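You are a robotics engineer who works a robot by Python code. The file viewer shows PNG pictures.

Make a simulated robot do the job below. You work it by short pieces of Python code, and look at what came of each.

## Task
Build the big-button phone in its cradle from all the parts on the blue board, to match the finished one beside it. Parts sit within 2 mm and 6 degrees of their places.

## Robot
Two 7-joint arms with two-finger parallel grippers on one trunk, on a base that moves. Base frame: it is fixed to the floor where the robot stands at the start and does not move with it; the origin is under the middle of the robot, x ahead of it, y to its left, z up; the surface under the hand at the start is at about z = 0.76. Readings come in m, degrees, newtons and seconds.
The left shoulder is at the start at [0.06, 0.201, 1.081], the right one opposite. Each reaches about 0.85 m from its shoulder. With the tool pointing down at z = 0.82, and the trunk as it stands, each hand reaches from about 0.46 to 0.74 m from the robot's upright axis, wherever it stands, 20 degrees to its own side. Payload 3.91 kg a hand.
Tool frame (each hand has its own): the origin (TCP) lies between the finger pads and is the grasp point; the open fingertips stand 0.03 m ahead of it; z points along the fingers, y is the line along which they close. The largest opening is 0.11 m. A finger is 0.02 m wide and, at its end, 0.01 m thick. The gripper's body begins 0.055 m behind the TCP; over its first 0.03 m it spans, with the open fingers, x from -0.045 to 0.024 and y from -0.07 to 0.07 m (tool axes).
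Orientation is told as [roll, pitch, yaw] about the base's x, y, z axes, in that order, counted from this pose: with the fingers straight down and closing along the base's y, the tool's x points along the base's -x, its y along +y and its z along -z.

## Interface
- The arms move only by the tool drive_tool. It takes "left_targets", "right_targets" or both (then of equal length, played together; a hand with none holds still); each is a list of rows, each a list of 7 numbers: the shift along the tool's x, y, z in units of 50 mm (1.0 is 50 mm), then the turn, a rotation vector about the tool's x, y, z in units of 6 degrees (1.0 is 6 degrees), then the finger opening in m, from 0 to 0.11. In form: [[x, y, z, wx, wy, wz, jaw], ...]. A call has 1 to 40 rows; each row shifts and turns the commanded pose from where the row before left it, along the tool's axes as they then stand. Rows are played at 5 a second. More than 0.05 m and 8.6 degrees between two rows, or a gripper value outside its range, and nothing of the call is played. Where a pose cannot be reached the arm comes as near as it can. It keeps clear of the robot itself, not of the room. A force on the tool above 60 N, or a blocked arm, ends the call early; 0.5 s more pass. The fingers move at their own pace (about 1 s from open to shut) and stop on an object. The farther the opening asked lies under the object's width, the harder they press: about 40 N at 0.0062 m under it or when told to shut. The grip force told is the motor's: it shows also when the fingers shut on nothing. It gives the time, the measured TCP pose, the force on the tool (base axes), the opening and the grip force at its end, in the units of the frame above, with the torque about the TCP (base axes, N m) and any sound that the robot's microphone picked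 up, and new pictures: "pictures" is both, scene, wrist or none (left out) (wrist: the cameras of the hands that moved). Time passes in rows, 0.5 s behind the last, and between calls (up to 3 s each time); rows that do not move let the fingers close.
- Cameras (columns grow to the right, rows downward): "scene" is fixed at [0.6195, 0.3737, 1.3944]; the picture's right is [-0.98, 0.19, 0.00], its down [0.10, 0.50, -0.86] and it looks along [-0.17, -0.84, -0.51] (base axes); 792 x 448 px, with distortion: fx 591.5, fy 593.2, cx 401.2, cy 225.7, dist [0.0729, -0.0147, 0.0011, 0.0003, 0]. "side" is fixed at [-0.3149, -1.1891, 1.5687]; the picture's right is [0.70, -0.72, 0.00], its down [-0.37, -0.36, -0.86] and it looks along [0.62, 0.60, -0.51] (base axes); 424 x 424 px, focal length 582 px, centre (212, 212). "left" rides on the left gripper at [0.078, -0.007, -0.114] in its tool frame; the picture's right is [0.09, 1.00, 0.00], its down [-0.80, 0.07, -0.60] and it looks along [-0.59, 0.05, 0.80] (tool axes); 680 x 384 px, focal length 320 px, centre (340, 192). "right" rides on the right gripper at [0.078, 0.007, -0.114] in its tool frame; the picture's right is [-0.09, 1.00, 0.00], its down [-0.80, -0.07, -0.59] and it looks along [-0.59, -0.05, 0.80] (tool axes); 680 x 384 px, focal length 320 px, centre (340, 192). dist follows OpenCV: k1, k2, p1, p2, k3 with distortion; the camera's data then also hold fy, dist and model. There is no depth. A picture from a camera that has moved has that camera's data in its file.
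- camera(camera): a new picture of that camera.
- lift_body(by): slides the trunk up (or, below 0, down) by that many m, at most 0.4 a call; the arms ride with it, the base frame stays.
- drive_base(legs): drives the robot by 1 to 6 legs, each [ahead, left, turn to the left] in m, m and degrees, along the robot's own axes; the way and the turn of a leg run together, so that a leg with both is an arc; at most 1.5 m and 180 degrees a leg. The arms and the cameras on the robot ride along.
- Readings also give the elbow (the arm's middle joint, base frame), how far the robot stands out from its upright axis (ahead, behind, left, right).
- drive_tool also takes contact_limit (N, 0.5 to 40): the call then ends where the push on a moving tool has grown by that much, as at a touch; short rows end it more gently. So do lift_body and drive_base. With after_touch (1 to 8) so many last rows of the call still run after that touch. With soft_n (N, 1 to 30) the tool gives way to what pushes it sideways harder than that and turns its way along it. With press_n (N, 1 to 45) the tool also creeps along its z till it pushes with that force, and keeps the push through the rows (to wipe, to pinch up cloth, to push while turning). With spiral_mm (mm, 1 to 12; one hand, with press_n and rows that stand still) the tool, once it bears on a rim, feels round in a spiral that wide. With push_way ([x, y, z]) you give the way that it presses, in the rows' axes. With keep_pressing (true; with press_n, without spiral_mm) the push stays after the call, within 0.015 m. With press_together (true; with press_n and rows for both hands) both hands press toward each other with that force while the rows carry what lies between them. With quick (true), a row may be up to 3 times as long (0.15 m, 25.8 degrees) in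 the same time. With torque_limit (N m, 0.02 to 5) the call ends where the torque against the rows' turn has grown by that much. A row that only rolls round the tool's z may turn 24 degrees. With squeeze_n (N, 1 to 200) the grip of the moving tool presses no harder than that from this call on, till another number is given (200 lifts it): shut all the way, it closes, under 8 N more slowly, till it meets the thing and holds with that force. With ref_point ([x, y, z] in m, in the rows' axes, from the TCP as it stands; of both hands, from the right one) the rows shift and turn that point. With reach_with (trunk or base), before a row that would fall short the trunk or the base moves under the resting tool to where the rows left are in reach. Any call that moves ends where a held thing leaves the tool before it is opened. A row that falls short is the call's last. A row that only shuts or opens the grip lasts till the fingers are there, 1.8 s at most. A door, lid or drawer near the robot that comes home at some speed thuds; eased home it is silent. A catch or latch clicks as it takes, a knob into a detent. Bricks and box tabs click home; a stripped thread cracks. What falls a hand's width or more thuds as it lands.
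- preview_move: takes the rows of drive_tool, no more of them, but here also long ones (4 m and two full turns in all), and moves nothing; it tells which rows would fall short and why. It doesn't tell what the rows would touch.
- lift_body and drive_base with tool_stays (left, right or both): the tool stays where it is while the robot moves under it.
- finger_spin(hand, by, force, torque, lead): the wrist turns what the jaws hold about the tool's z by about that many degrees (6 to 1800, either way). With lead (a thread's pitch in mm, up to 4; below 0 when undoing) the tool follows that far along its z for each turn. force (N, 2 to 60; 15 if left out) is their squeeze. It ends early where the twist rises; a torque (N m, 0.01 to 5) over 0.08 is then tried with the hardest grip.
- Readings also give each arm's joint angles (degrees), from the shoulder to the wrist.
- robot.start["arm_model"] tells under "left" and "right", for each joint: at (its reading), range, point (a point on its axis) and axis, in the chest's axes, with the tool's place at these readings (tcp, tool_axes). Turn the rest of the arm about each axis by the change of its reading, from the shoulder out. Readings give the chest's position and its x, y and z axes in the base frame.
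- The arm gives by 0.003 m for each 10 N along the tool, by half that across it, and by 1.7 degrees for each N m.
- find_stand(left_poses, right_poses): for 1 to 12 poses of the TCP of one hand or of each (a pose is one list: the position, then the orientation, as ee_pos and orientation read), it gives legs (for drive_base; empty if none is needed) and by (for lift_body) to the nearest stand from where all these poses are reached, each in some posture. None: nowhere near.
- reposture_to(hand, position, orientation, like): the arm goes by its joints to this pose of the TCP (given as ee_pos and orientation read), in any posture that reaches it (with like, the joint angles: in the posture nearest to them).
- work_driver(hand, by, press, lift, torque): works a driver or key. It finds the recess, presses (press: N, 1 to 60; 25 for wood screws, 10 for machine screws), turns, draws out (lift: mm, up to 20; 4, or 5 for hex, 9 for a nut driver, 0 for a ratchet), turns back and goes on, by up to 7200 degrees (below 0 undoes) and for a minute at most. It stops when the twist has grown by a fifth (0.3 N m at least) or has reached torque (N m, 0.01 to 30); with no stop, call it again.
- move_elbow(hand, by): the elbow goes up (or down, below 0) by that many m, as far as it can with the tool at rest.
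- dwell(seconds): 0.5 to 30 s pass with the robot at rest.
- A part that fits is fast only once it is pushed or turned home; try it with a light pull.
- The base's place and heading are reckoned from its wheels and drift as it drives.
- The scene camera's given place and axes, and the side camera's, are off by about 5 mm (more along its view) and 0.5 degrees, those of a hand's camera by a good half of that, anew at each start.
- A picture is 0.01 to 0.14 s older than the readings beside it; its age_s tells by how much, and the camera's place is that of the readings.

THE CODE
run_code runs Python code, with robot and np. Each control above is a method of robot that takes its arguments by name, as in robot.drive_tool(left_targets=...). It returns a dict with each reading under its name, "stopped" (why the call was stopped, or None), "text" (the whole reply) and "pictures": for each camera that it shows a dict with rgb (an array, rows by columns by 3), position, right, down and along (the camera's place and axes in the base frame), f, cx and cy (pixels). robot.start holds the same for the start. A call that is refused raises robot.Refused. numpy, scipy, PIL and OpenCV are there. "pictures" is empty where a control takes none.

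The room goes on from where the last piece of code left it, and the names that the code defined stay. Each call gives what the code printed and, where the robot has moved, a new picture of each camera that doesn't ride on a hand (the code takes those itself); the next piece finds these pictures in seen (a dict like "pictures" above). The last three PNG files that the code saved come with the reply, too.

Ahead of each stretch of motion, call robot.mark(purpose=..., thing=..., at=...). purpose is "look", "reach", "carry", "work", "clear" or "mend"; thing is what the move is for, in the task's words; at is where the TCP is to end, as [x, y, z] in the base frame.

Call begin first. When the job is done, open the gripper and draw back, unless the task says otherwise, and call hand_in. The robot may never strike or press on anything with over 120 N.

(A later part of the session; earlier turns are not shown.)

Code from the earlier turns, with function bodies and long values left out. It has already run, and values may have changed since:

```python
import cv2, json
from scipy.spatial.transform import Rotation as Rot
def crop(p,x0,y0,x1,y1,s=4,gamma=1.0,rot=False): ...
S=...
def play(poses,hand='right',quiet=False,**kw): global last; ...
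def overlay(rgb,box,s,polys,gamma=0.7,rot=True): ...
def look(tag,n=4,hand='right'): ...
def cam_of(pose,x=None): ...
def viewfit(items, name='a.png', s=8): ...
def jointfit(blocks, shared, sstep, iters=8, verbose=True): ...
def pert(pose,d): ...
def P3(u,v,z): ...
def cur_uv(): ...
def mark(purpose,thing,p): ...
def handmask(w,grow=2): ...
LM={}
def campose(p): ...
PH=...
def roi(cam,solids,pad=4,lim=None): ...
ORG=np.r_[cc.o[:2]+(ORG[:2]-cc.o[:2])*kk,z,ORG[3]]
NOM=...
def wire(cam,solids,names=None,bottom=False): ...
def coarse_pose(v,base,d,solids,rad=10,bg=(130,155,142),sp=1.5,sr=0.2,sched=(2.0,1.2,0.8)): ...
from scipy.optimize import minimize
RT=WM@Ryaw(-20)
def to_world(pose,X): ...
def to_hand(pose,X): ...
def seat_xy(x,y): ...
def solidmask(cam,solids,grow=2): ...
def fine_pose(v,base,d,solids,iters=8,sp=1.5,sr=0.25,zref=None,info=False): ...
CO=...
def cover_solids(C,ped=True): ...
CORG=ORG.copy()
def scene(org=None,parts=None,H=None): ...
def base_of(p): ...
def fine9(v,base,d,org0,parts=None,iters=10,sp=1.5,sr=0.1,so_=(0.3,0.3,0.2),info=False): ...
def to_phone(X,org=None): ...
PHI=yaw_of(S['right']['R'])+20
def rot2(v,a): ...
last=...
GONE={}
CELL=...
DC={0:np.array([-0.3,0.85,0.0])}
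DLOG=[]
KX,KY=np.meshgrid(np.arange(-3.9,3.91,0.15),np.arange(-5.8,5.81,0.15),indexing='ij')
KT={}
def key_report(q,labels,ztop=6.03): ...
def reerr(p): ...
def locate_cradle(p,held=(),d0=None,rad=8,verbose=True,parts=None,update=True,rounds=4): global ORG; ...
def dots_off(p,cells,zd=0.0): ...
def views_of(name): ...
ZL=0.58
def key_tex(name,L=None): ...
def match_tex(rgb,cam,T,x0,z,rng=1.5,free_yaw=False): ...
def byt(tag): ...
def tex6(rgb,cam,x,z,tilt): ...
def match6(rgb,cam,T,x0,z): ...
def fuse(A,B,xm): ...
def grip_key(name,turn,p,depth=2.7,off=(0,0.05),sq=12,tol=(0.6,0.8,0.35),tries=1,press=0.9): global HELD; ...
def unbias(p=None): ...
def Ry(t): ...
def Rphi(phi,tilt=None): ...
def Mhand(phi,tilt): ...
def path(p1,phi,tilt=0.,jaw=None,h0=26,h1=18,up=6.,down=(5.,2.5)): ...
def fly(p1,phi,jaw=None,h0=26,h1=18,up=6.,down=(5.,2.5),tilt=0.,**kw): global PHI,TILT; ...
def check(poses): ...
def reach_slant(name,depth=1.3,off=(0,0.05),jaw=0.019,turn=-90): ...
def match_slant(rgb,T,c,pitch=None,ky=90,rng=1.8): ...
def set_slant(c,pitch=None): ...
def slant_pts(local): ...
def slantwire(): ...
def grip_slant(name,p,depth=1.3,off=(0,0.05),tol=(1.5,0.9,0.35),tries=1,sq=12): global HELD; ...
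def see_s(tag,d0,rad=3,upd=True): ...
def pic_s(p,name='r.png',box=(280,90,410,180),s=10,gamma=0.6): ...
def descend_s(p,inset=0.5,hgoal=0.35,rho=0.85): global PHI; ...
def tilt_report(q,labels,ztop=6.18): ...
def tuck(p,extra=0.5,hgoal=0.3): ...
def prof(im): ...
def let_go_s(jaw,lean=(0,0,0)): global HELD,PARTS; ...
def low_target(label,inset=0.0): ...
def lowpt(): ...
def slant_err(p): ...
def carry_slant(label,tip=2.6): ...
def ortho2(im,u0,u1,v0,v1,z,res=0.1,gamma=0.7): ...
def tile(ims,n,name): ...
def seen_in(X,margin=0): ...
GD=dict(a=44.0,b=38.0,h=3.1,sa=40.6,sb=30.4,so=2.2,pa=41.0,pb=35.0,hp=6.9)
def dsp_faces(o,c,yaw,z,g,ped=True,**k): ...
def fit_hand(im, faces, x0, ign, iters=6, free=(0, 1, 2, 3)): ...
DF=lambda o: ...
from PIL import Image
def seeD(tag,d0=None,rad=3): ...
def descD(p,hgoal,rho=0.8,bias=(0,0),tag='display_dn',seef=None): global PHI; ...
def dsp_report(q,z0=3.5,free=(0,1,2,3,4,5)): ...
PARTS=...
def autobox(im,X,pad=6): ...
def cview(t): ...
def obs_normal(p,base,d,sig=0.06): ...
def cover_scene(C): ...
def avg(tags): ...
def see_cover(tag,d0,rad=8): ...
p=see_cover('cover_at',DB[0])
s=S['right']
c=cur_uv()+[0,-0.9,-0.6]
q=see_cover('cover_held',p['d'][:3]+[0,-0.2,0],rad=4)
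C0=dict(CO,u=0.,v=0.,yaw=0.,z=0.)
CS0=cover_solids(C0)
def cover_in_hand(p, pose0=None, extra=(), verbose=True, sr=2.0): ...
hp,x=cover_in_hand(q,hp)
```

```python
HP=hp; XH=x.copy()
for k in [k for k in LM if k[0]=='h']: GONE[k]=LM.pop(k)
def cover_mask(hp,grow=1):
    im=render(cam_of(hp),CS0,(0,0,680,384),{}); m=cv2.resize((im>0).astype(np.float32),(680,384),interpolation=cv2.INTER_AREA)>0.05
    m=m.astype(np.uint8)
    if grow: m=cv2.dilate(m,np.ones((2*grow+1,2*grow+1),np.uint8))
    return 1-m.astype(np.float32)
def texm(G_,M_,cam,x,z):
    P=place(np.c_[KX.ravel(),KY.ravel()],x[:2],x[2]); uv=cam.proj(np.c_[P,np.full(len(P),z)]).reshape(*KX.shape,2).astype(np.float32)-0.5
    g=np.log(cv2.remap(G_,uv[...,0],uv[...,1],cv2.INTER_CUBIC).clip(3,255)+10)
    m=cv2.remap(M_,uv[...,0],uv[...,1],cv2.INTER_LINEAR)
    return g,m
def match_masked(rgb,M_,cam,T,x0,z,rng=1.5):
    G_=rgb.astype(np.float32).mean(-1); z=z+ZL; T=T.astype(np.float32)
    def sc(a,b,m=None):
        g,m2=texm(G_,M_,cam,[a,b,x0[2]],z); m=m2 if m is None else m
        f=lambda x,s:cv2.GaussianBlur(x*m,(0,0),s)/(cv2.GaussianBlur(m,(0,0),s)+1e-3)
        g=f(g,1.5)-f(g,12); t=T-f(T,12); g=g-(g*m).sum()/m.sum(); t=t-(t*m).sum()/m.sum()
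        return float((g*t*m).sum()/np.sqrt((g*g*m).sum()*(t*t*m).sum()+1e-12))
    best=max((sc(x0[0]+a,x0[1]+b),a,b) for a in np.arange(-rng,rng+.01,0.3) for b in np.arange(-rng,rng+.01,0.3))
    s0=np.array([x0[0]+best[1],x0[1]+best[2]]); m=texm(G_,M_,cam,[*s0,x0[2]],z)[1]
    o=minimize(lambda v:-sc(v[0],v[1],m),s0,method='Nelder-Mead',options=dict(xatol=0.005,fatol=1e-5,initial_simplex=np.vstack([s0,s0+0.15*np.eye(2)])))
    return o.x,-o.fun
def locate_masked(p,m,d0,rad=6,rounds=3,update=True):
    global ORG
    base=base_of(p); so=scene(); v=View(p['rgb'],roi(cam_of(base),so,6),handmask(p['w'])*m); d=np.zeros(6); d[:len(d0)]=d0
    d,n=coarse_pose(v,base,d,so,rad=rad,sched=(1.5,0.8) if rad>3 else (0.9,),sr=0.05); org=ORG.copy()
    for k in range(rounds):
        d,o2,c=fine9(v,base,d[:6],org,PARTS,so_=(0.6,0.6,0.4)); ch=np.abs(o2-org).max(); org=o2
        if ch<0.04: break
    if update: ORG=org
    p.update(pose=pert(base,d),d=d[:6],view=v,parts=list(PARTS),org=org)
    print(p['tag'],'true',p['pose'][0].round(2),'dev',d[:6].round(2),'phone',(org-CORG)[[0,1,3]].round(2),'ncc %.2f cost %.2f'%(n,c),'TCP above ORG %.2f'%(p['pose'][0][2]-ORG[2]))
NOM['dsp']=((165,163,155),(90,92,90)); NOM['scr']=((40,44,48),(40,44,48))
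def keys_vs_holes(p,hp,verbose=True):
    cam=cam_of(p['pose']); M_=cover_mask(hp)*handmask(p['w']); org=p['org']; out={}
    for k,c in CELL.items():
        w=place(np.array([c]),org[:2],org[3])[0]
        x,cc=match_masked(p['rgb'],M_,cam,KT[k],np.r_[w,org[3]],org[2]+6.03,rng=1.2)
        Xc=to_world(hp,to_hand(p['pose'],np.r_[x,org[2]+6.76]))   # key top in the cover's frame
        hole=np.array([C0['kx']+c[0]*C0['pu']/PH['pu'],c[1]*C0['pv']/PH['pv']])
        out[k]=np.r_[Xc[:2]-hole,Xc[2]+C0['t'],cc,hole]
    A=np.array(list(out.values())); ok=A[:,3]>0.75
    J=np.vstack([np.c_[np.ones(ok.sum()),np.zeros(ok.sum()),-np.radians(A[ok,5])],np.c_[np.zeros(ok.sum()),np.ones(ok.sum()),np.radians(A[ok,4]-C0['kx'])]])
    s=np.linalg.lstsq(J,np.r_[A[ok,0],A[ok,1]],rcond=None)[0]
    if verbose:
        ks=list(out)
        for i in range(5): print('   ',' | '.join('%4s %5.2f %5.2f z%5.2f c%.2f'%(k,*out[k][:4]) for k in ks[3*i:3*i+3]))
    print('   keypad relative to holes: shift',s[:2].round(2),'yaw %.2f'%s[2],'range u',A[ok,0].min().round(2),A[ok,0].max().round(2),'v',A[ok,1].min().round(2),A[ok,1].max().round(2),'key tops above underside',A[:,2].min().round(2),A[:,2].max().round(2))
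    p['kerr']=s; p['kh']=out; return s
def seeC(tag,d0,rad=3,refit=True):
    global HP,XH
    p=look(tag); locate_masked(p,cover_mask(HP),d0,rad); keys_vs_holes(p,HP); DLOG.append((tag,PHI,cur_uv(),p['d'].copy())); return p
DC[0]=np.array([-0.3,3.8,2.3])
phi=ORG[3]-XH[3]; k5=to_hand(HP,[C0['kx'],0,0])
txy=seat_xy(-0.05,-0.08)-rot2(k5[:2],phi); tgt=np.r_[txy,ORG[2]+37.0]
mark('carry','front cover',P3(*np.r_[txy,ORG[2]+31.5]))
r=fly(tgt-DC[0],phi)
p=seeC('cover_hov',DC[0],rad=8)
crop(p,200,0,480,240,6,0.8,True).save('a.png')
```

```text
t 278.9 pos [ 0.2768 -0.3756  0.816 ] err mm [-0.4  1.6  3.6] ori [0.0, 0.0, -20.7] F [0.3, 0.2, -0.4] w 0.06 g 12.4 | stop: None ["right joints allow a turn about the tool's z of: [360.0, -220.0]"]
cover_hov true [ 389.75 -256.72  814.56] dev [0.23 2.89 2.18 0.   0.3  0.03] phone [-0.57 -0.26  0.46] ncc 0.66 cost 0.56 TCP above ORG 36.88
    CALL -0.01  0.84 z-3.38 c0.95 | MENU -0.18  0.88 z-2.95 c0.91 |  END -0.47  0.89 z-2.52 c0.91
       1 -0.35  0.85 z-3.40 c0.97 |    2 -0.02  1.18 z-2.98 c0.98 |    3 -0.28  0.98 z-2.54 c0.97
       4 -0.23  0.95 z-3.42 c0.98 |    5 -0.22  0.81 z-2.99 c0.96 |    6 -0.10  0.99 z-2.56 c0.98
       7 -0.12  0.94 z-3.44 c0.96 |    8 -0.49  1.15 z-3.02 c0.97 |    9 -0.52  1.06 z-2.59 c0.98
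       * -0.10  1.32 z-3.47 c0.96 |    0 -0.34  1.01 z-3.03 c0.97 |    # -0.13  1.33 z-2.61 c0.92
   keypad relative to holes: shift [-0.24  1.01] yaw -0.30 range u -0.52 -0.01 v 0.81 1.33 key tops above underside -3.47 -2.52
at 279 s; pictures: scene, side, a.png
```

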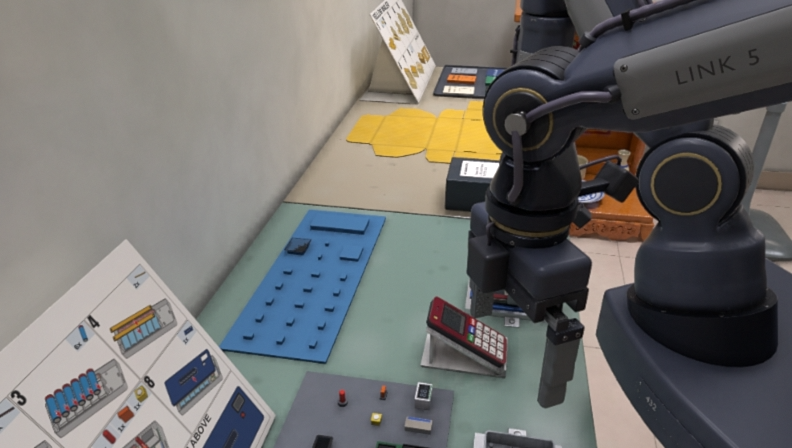

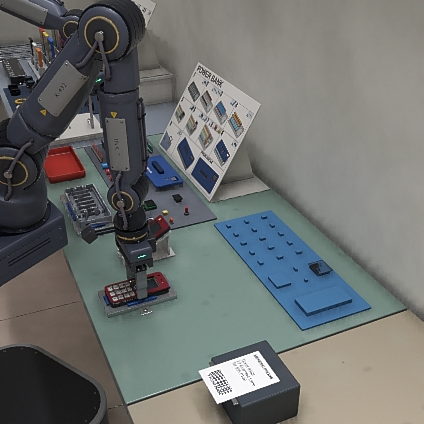

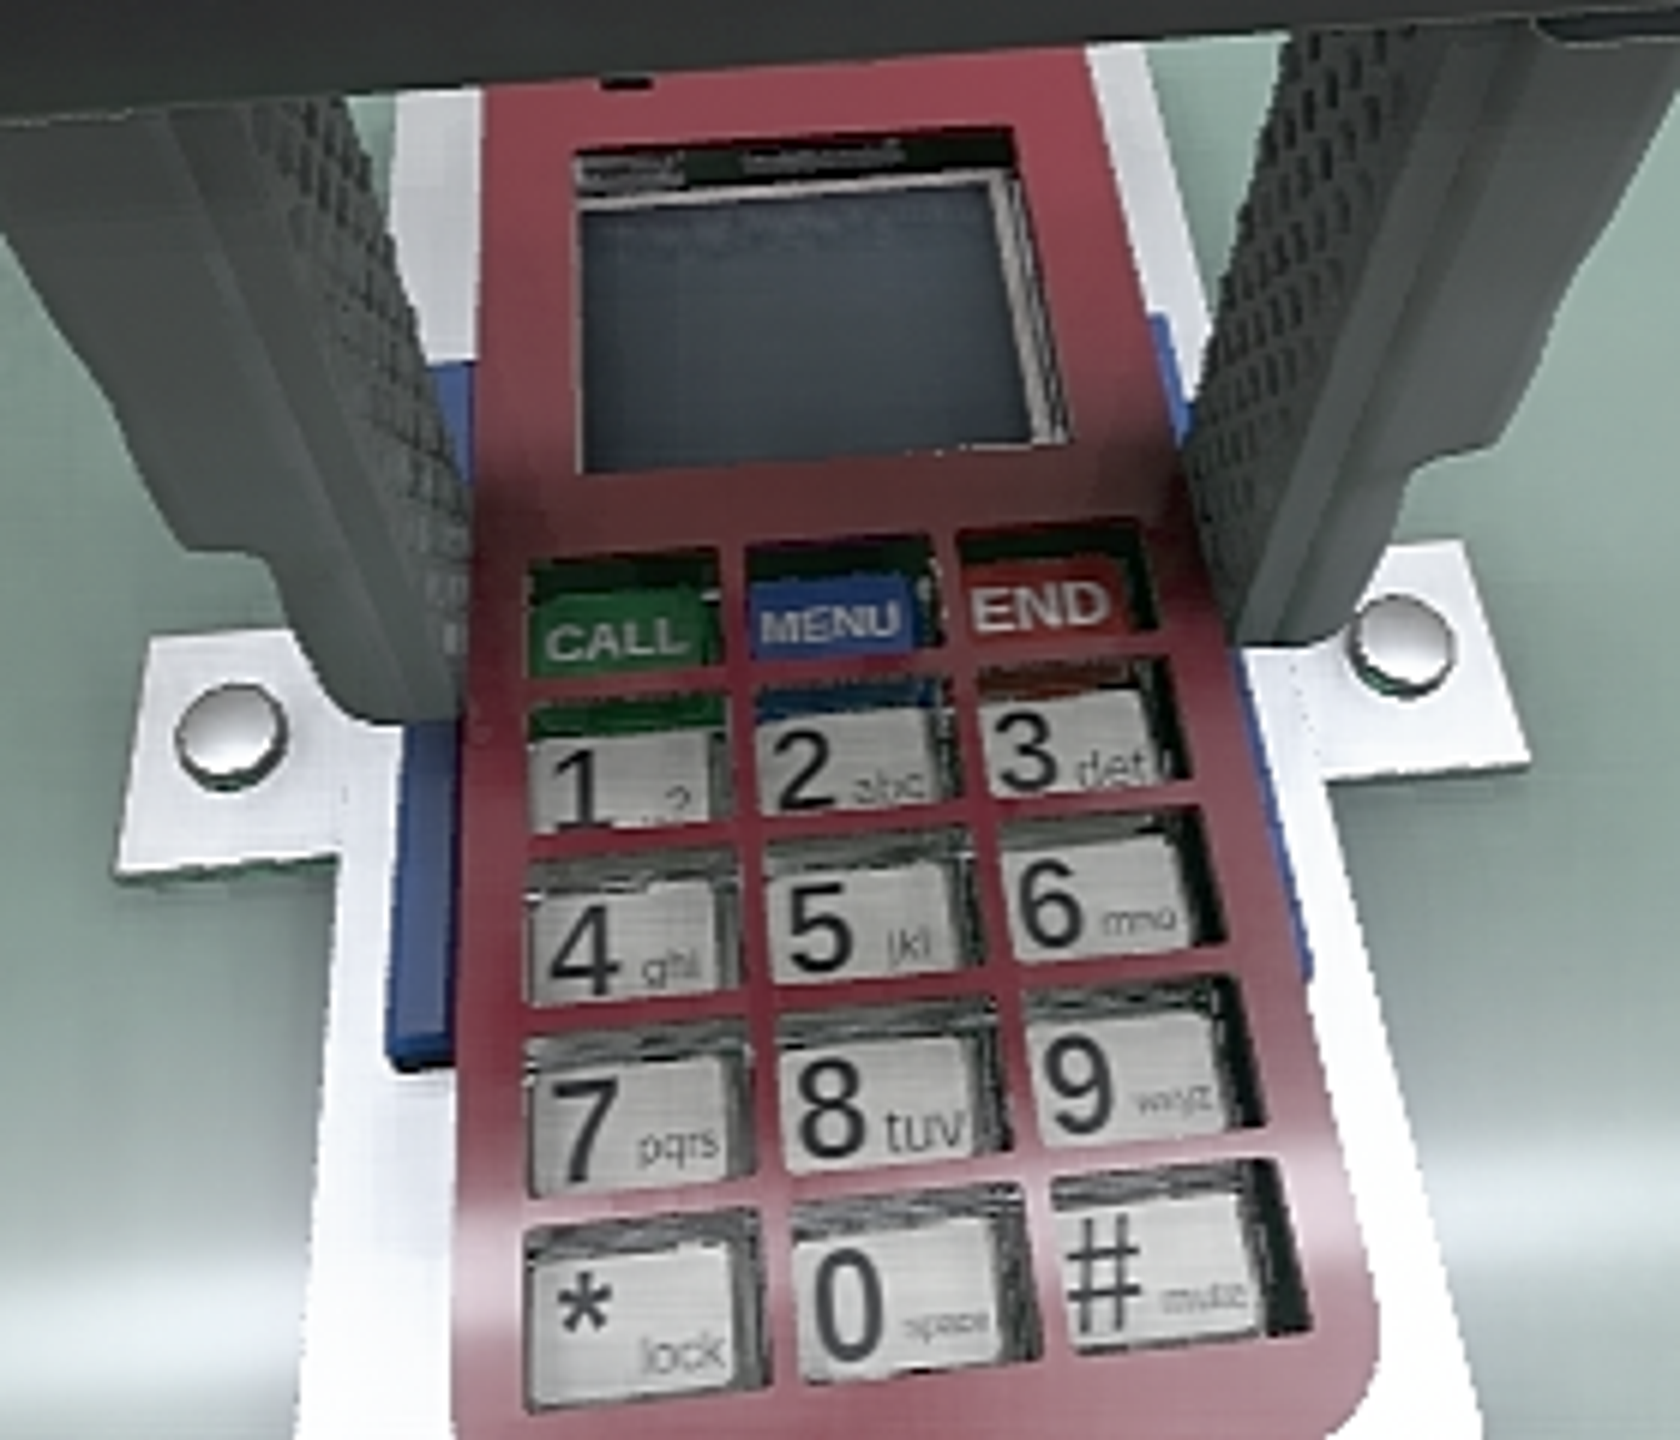

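```python
def descC(p,zgoal,rho=0.6,tag='cover_dn'):
    global PHI
    s_=p['kerr']; zc=p['kh']['5'][2]; dz=-(zgoal-zc); k=(1-rho)*(p['d'][:3]-DC[0])
    dphi=s_[2] if abs(s_[2])>0.15 else 0
    lat=rot2([s_[0],s_[1]+0.0255*(-zc)+29*np.radians(dphi)],PHI)+k[:2]; dz+=k[2]; PHI+=dphi; c=cur_uv(); s=S['right']; R=Rphi(PHI)
    z1=min(0,zc+0.43+1.0)
    pts=[c+np.r_[0.9*lat,z1],c+np.r_[lat,(z1+dz)/2],c+np.r_[lat,dz]]
    print('move',lat.round(2),round(dz,2),round(dphi,2))
    play([(P3(*x),R,s['jaw']) for x in pts])
    return seeC(tag,p['d'])
hp2,x2=cover_in_hand(p,HP)
DC[0]=np.array([-0.1,3.2,2.2])
p=descC(p,0.6)
print(np.round(last['right_torque'],3))
crop(p,200,0,480,240,6,0.8,True).save('a.png')
```

```text
cover_hov cover in hand [ -0.79   0.04 -26.02] yaw,roll,pitch [ 0.13  1.41 -0.19] cost 0.75
move [-0.09  0.82] -3.6 -0.3
t 279.9 pos [ 0.2772 -0.3741  0.8117] err mm [-0.2  2.3  2.9] ori [0.1, 0.1, -21.3] F [0.1, 0.4, 3.1] w 0.06 g 12.4 | stop: None ["right joints allow a turn about the tool's z of: [360.0, -290.0]"]
cover_dn true [ 389.55 -256.4   810.88] dev [0.12 2.39 2.09 0.03 0.22 0.  ] phone [-0.53 -0.48  0.41] ncc 0.66 cost 0.70 TCP above ORG 33.19
    CALL  0.14  0.51 z 0.32 c0.97 | MENU  0.10  0.53 z 0.74 c0.92 |  END -0.10  0.55 z 1.17 c0.93
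       1 -0.21  0.46 z 0.29 c0.98 |    2  0.30  0.61 z 0.71 c0.98 |    3  0.10  0.52 z 1.13 c0.97
       4 -0.09  0.48 z 0.25 c0.97 |    5  0.06  0.33 z 0.68 c0.96 |    6  0.30  0.48 z 1.10 c0.99
       7  0.05  0.38 z 0.22 c0.96 |    8 -0.21  0.52 z 0.64 c0.98 |    9 -0.12  0.47 z 1.06 c0.99
       *  0.06  0.68 z 0.18 c0.97 |    0 -0.09  0.35 z 0.61 c0.96 |    #  0.25  0.51 z 1.03 c0.93
   keypad relative to holes: shift [0.04 0.49] yaw 0.09 range u -0.21 0.3 v 0.33 0.68 key tops above underside 0.18 1.17
[-0.04 -0.01  0.05]
at 280 s; pictures: scene, side, a.png
```

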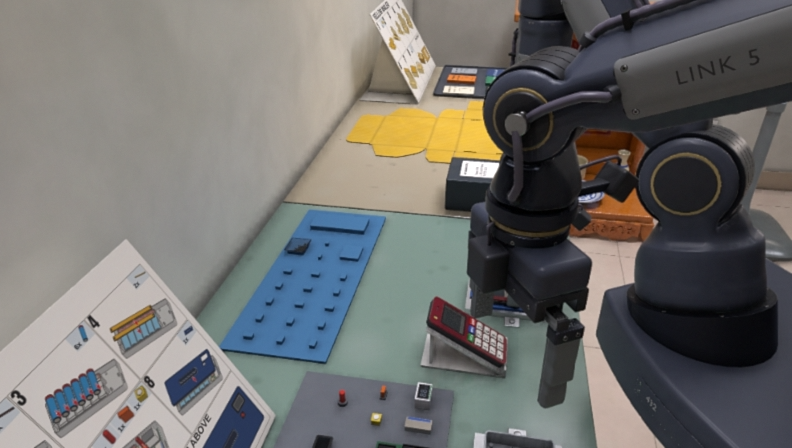

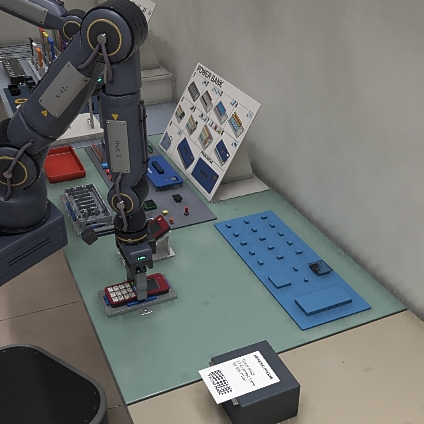

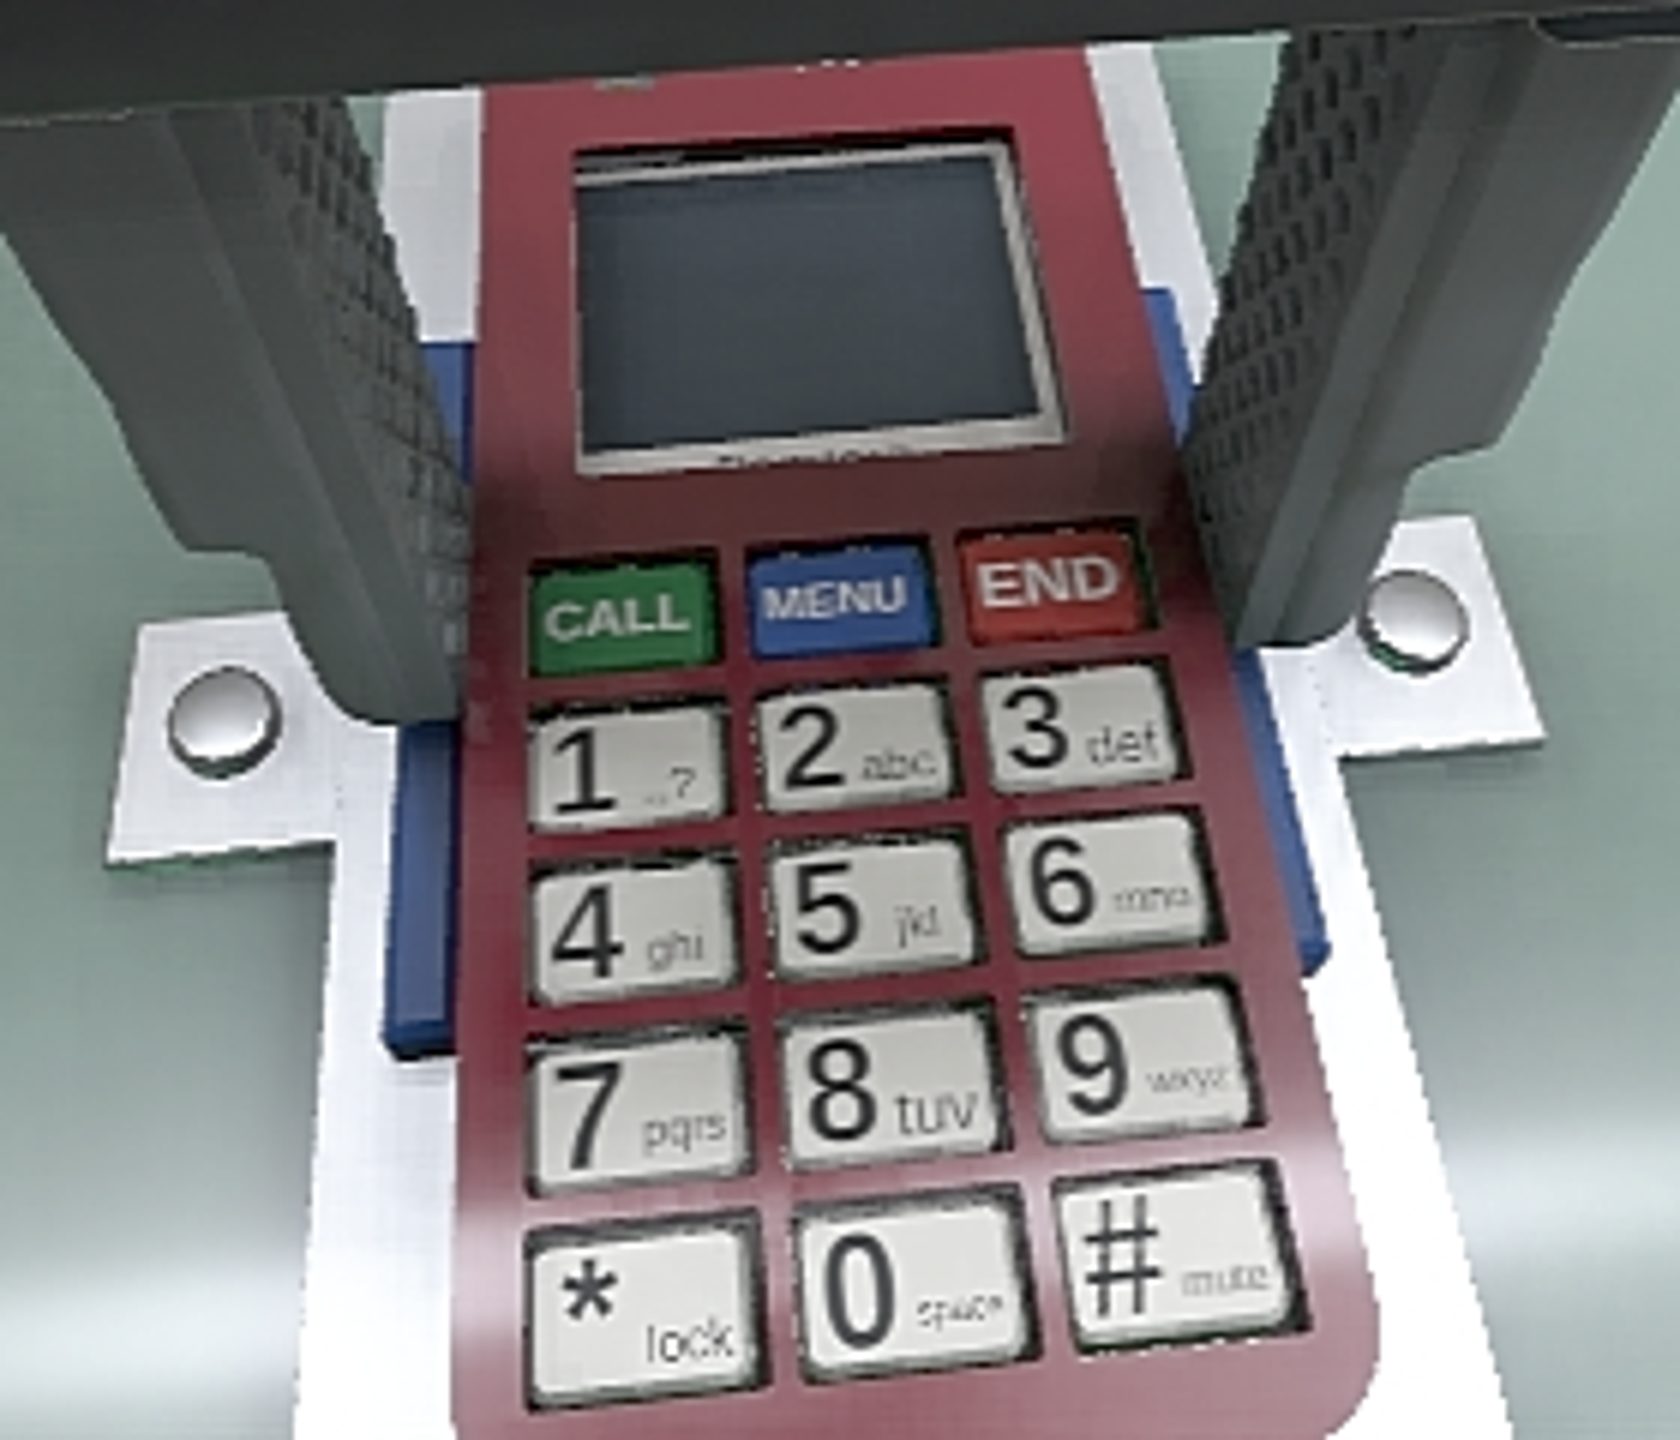

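```python
s=S['right']; c=cur_uv(); D=np.array([0.0,0.75,0.0])
r=play([(P3(*(c+D*k)),s['R'],s['jaw']) for k in (0.5,1.0,1.0)])
p=seeC('cover_dn2',p['d']); print(np.round(last['right_torque'],3),[l for l in last['text'].split('\n') if 'sound' in l or 'mean' in l])
hp2,x2=cover_in_hand(p,HP)
crop(p,200,0,480,240,6,0.8,True).save('a.png')
```

```text
t 280.8 pos [ 0.2763 -0.3722  0.8125] err mm [-1.4  3.5  3.7] ori [0.1, 0.2, -21.2] F [1.0, -0.3, -0.3] w 0.06 g 12.3 | stop: None ["right joints allow a turn about the tool's z of: [300.0, -290.0]"]
cover_dn2 true [ 388.62 -254.71  810.75] dev [-0.81  3.33  1.96 -0.03 -0.11  0.07] phone [-0.49 -0.52  0.24] ncc 0.64 cost 0.59 TCP above ORG 33.07
    CALL  0.70 -0.63 z 0.51 c0.97 | MENU  0.73 -0.61 z 0.91 c0.89 |  END  0.49 -0.63 z 1.32 c0.95
       1  0.48 -0.64 z 0.53 c0.98 |    2  0.64 -0.50 z 0.92 c0.98 |    3  0.59 -0.65 z 1.33 c0.97
       4  0.52 -0.57 z 0.54 c0.97 |    5  0.56 -0.75 z 0.95 c0.96 |    6  0.39 -0.66 z 1.35 c0.98
       7  0.72 -0.62 z 0.56 c0.96 |    8  0.42 -0.65 z 0.96 c0.97 |    9  0.42 -0.52 z 1.36 c0.99
       *  0.56 -0.49 z 0.57 c0.96 |    0  0.53 -0.73 z 0.98 c0.96 |    #  0.48 -0.62 z 1.38 c0.92
   keypad relative to holes: shift [ 0.55 -0.62] yaw -0.08 range u 0.39 0.73 v -0.75 -0.49 key tops above underside 0.51 1.38
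[-0.03  0.04  0.  ] []
cover_dn2 cover in hand [ -0.76   0.02 -26.14] yaw,roll,pitch [ 0.13  1.48 -0.05] cost 0.93
at 281 s; pictures: scene, side, a.png
```

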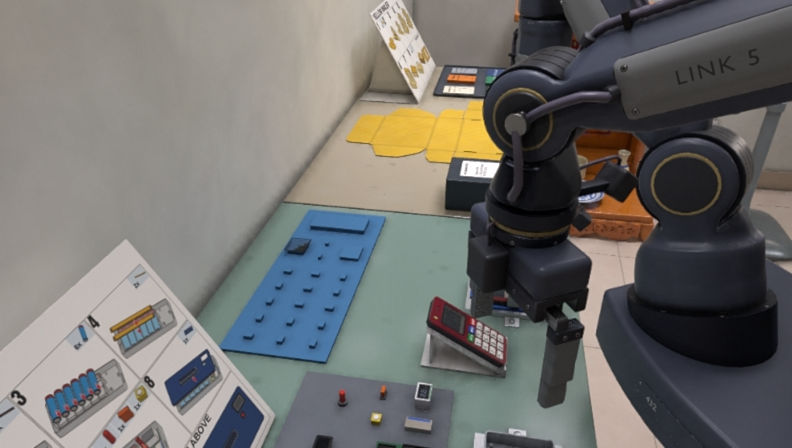

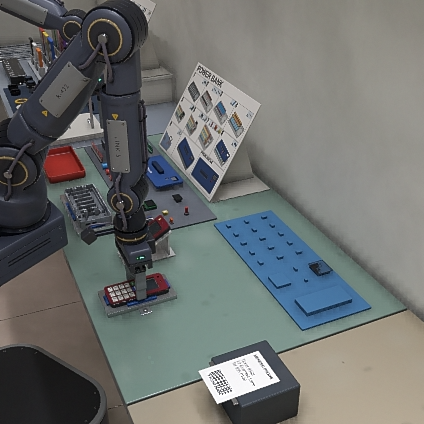

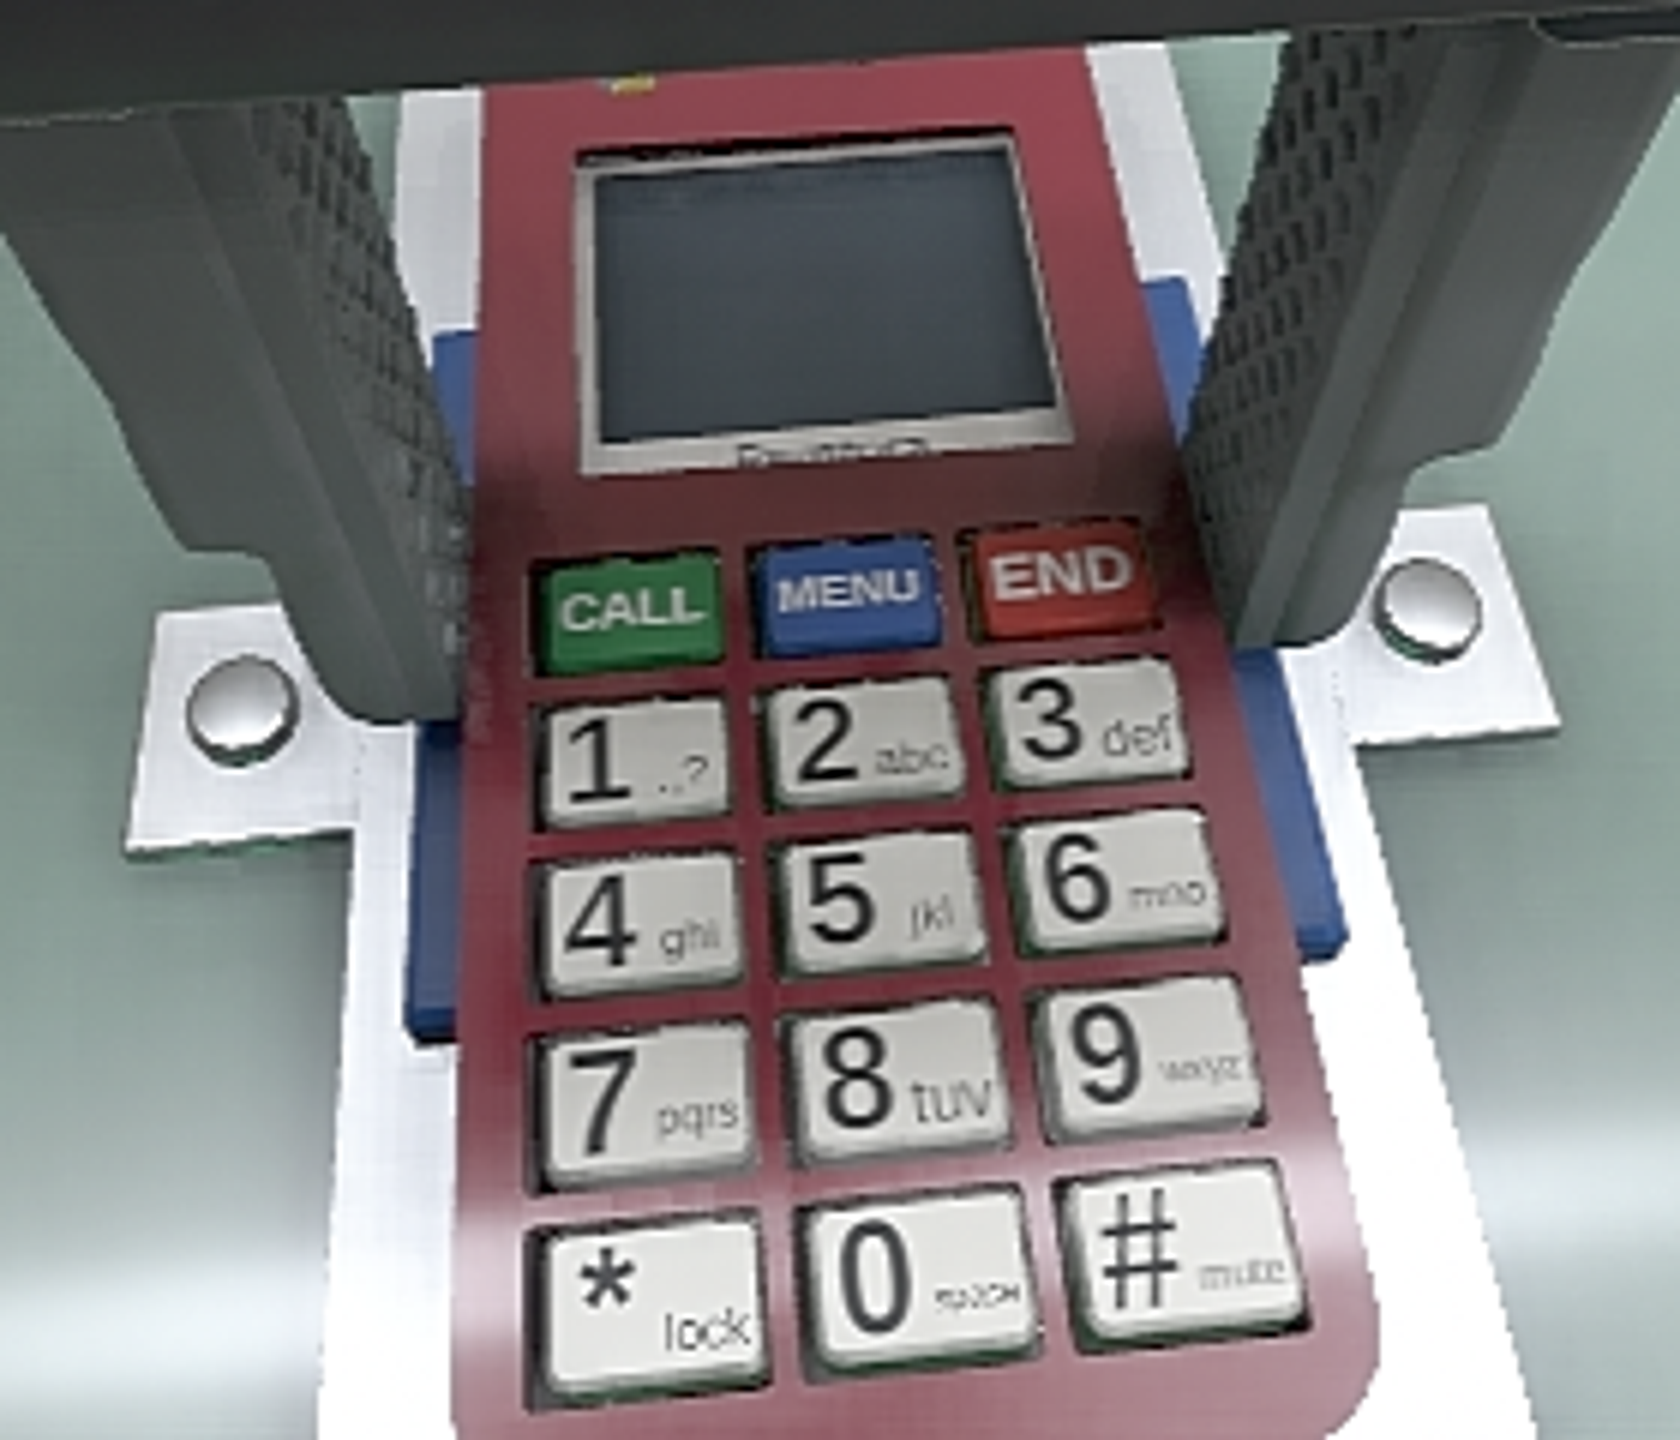

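```python
s=S['right']; c=cur_uv(); D=np.array([0.2,-0.5,0.0])
r=play([(P3(*(c+D+[0,0,z])),s['R'],s['jaw']) for z in (-0.5,-1.2,-1.7,-1.7)])
p=seeC('cover_dn3',p['d']); print(np.round(last['right_torque'],3),[l for l in last['text'].split('\n') if 'sound' in l or 'mean' in l])
hp2,x2=cover_in_hand(p,HP)
crop(p,200,0,480,240,6,0.8,True).save('a.png')
```

```text
t 281.8 pos [ 0.2776 -0.3732  0.8106] err mm [-0.1  3.   3.5] ori [0.0, 0.2, -21.3] F [-0.3, -0.3, 0.7] w 0.06 g 11.4 | stop: None ["right joints allow a turn about the tool's z of: [300.0, -220.0]"]
cover_dn3 true [ 389.46 -255.4   809.45] dev [-0.17  3.15  2.36 -0.04 -0.14 -0.06] phone [-0.34 -0.68  0.45] ncc 0.66 cost 0.59 TCP above ORG 31.77
    CALL -0.03  0.03 z 1.82 c0.97 | MENU  0.03  0.09 z 2.20 c0.90 |  END -0.20  0.06 z 2.58 c0.95
       1 -0.23  0.03 z 1.84 c0.97 |    2 -0.07  0.17 z 2.21 c0.98 |    3 -0.09  0.03 z 2.59 c0.97
       4 -0.22  0.09 z 1.85 c0.97 |    5 -0.12 -0.07 z 2.23 c0.96 |    6 -0.28  0.01 z 2.61 c0.99
       7  0.01  0.03 z 1.87 c0.96 |    8 -0.28  0.01 z 2.25 c0.97 |    9 -0.26  0.13 z 2.62 c0.99
       * -0.16  0.15 z 1.88 c0.96 |    0 -0.15 -0.09 z 2.27 c0.96 |    # -0.19  0.03 z 2.64 c0.92
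   keypad relative to holes: shift [-0.15  0.05] yaw -0.03 range u -0.28 0.03 v -0.09 0.17 key tops above underside 1.82 2.64
[-0.04  0.07  0.  ] []
cover_dn3 cover in hand [ -0.8    0.05 -26.03] yaw,roll,pitch [ 0.12  1.29 -0.15] cost 1.01
at 282 s; pictures: scene, side, a.png
```

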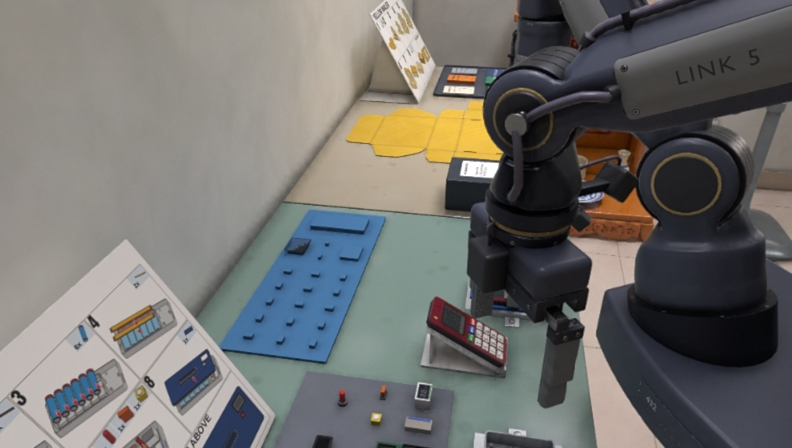

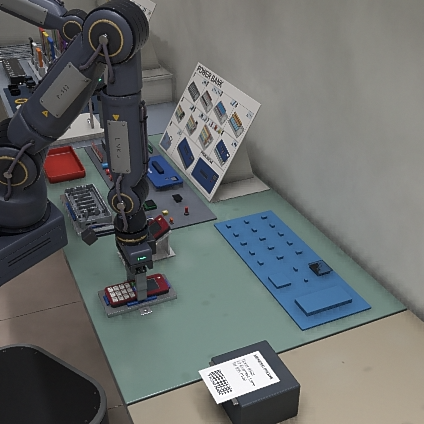

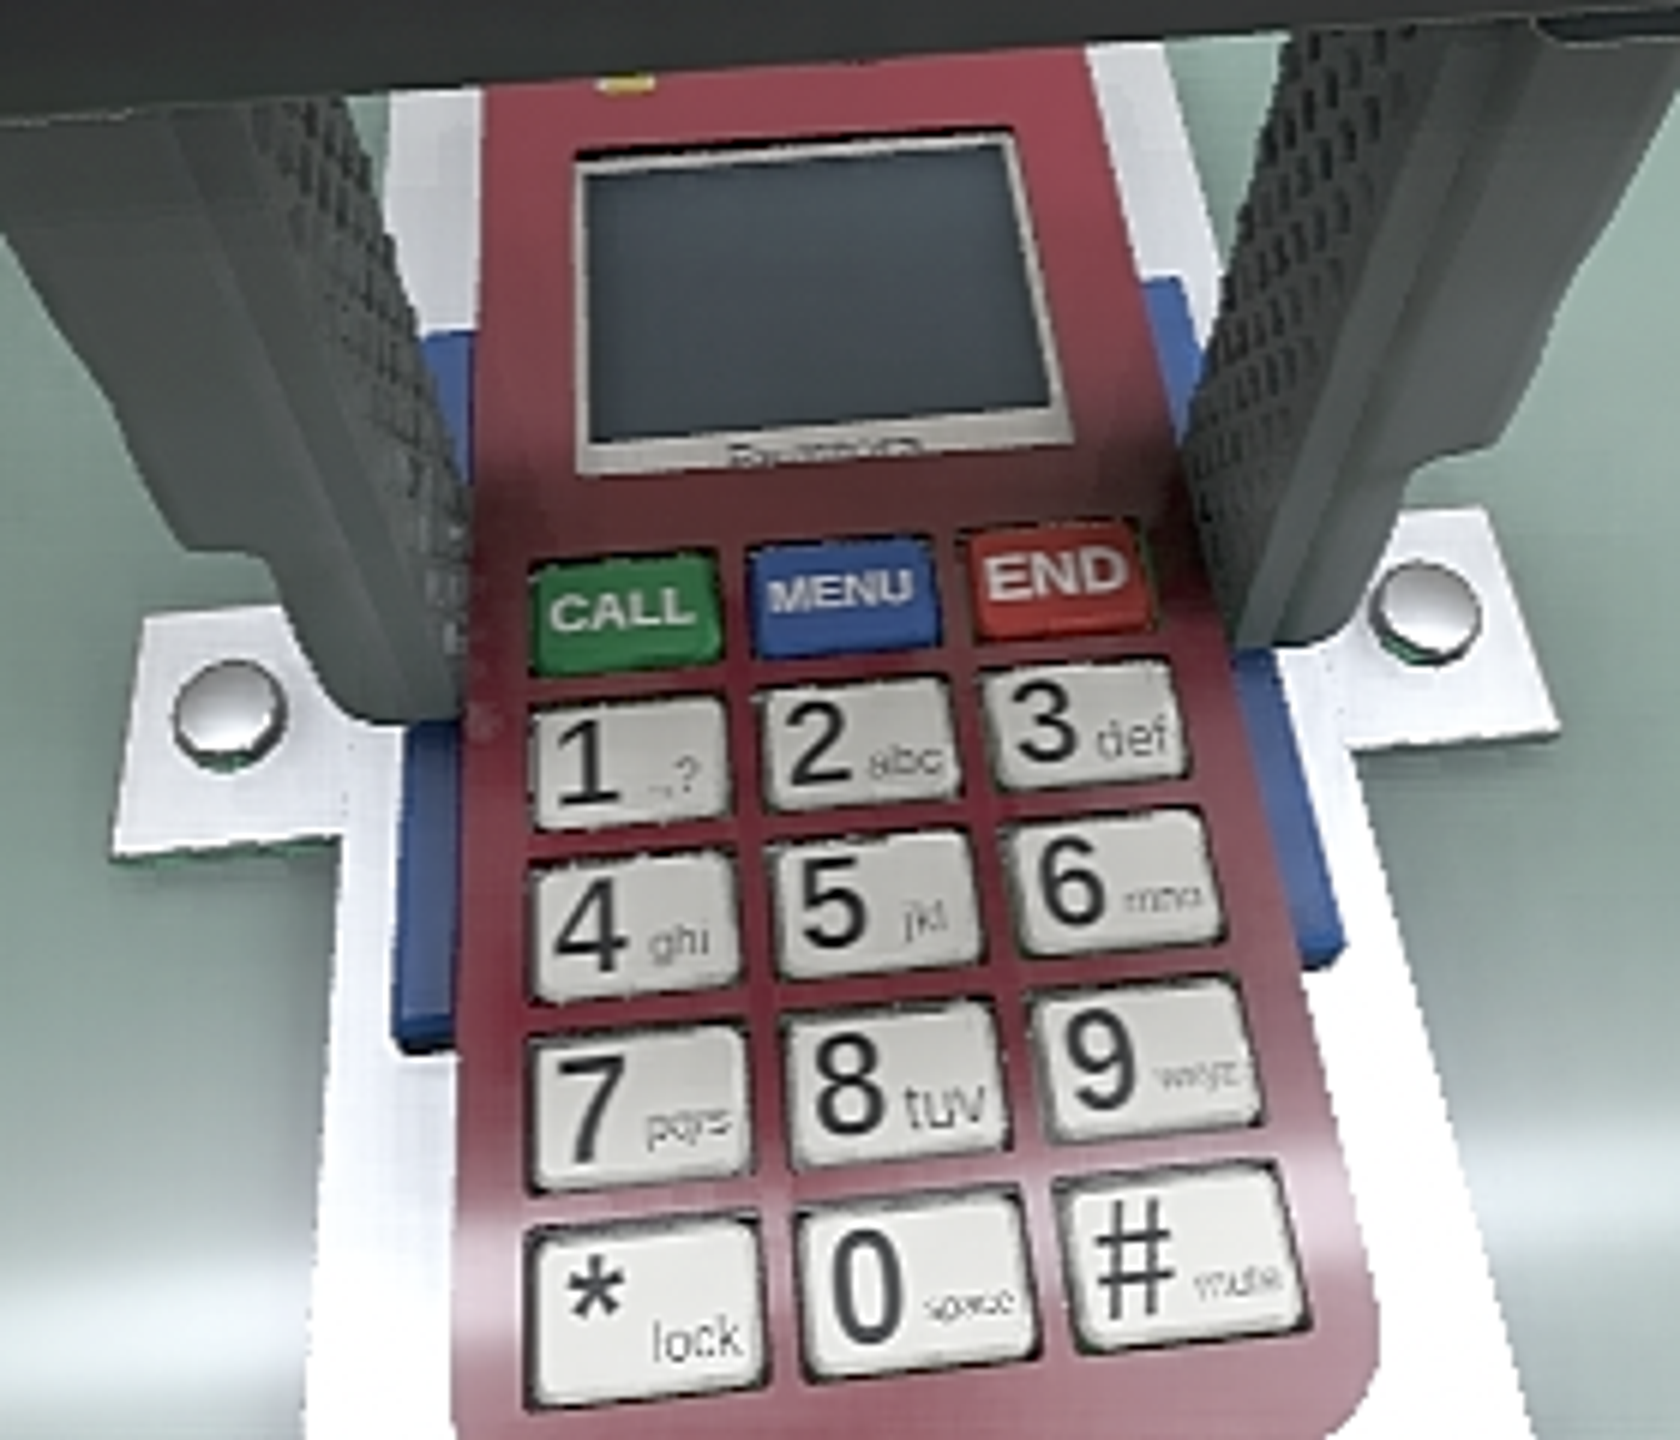

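```python
def screen_in_cover(p,hp,z0=3.35):
    M_=cover_mask(hp,1)*handmask(p['w'],1); cam=cam_of(p['pose']); z=p['org'][2]+z0
    def faces(x): return flat(place(rect(60,60),x,x[2]),z,'fr')+flat(place(rect(GD['sb'],GD['sa'])+[GD['so'],0],x,x[2]),z,'s')+flat(place(rect(GD['sb']-4,GD['sa']-4)+[GD['so'],0],x,x[2]),z,'s*')+flat(place(rect(4.2,24)+[-16.2,0],x,x[2]),z,'fr*')
    x0=np.r_[place(np.array([[PH['dx']-0.1,0.18]]),p['org'][:2],p['org'][3])[0],p['org'][3]]
    win=1-solidmask(cam,[solid(place(rect(GD['b']-0.8,GD['a']-0.8),x0,x0[2]),z,z,'a')],0)
    b=dict(x=x0,step=np.array([0.15,0.15,0.2]),fn=lambda x,s:(cam,faces(x))); b['patch']=Patch(p['rgb'],cam,faces(x0),ign=('s*','fr*'),mask=M_*win)
    jointfit([b],[],[],iters=8,verbose=False); x=b['x']
    Xc=to_world(hp,to_hand(p['pose'],np.r_[x[:2],z]))
    print(p['tag'],'display centre in cover frame',Xc.round(2),'expected',round(C0['kx']+PH['dx']-0.1,2),0.18,'| in phone',(to_phone(x,p['org'])-[PH['dx'],0]).round(2),'yaw',round(x[2]-p['org'][3],2))
    return b['patch'],cam,faces(x)
its=[screen_in_cover(byt(t),HP) for t in ('cover_hov','cover_dn','cover_dn2','cover_dn3')]
viewfit(its[2:],'a.png',s=4)
```

```text
cover_hov display centre in cover frame [27.17  1.07 -7.63] expected 27.88 0.18 | in phone [-0.21  0.1 ] yaw 0.18
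cover_dn display centre in cover frame [27.63  0.92 -3.9 ] expected 27.88 0.18 | in phone [-0.01  0.17] yaw -0.29
cover_dn2 display centre in cover frame [28.44 -0.77 -3.84] expected 27.88 0.18 | in phone [-0.09  0.35] yaw -0.01
cover_dn3 display centre in cover frame [27.71 -0.06 -2.56] expected 27.88 0.18 | in phone [-0.12  0.26] yaw -0.19
at 282 s; pictures: a.png
```

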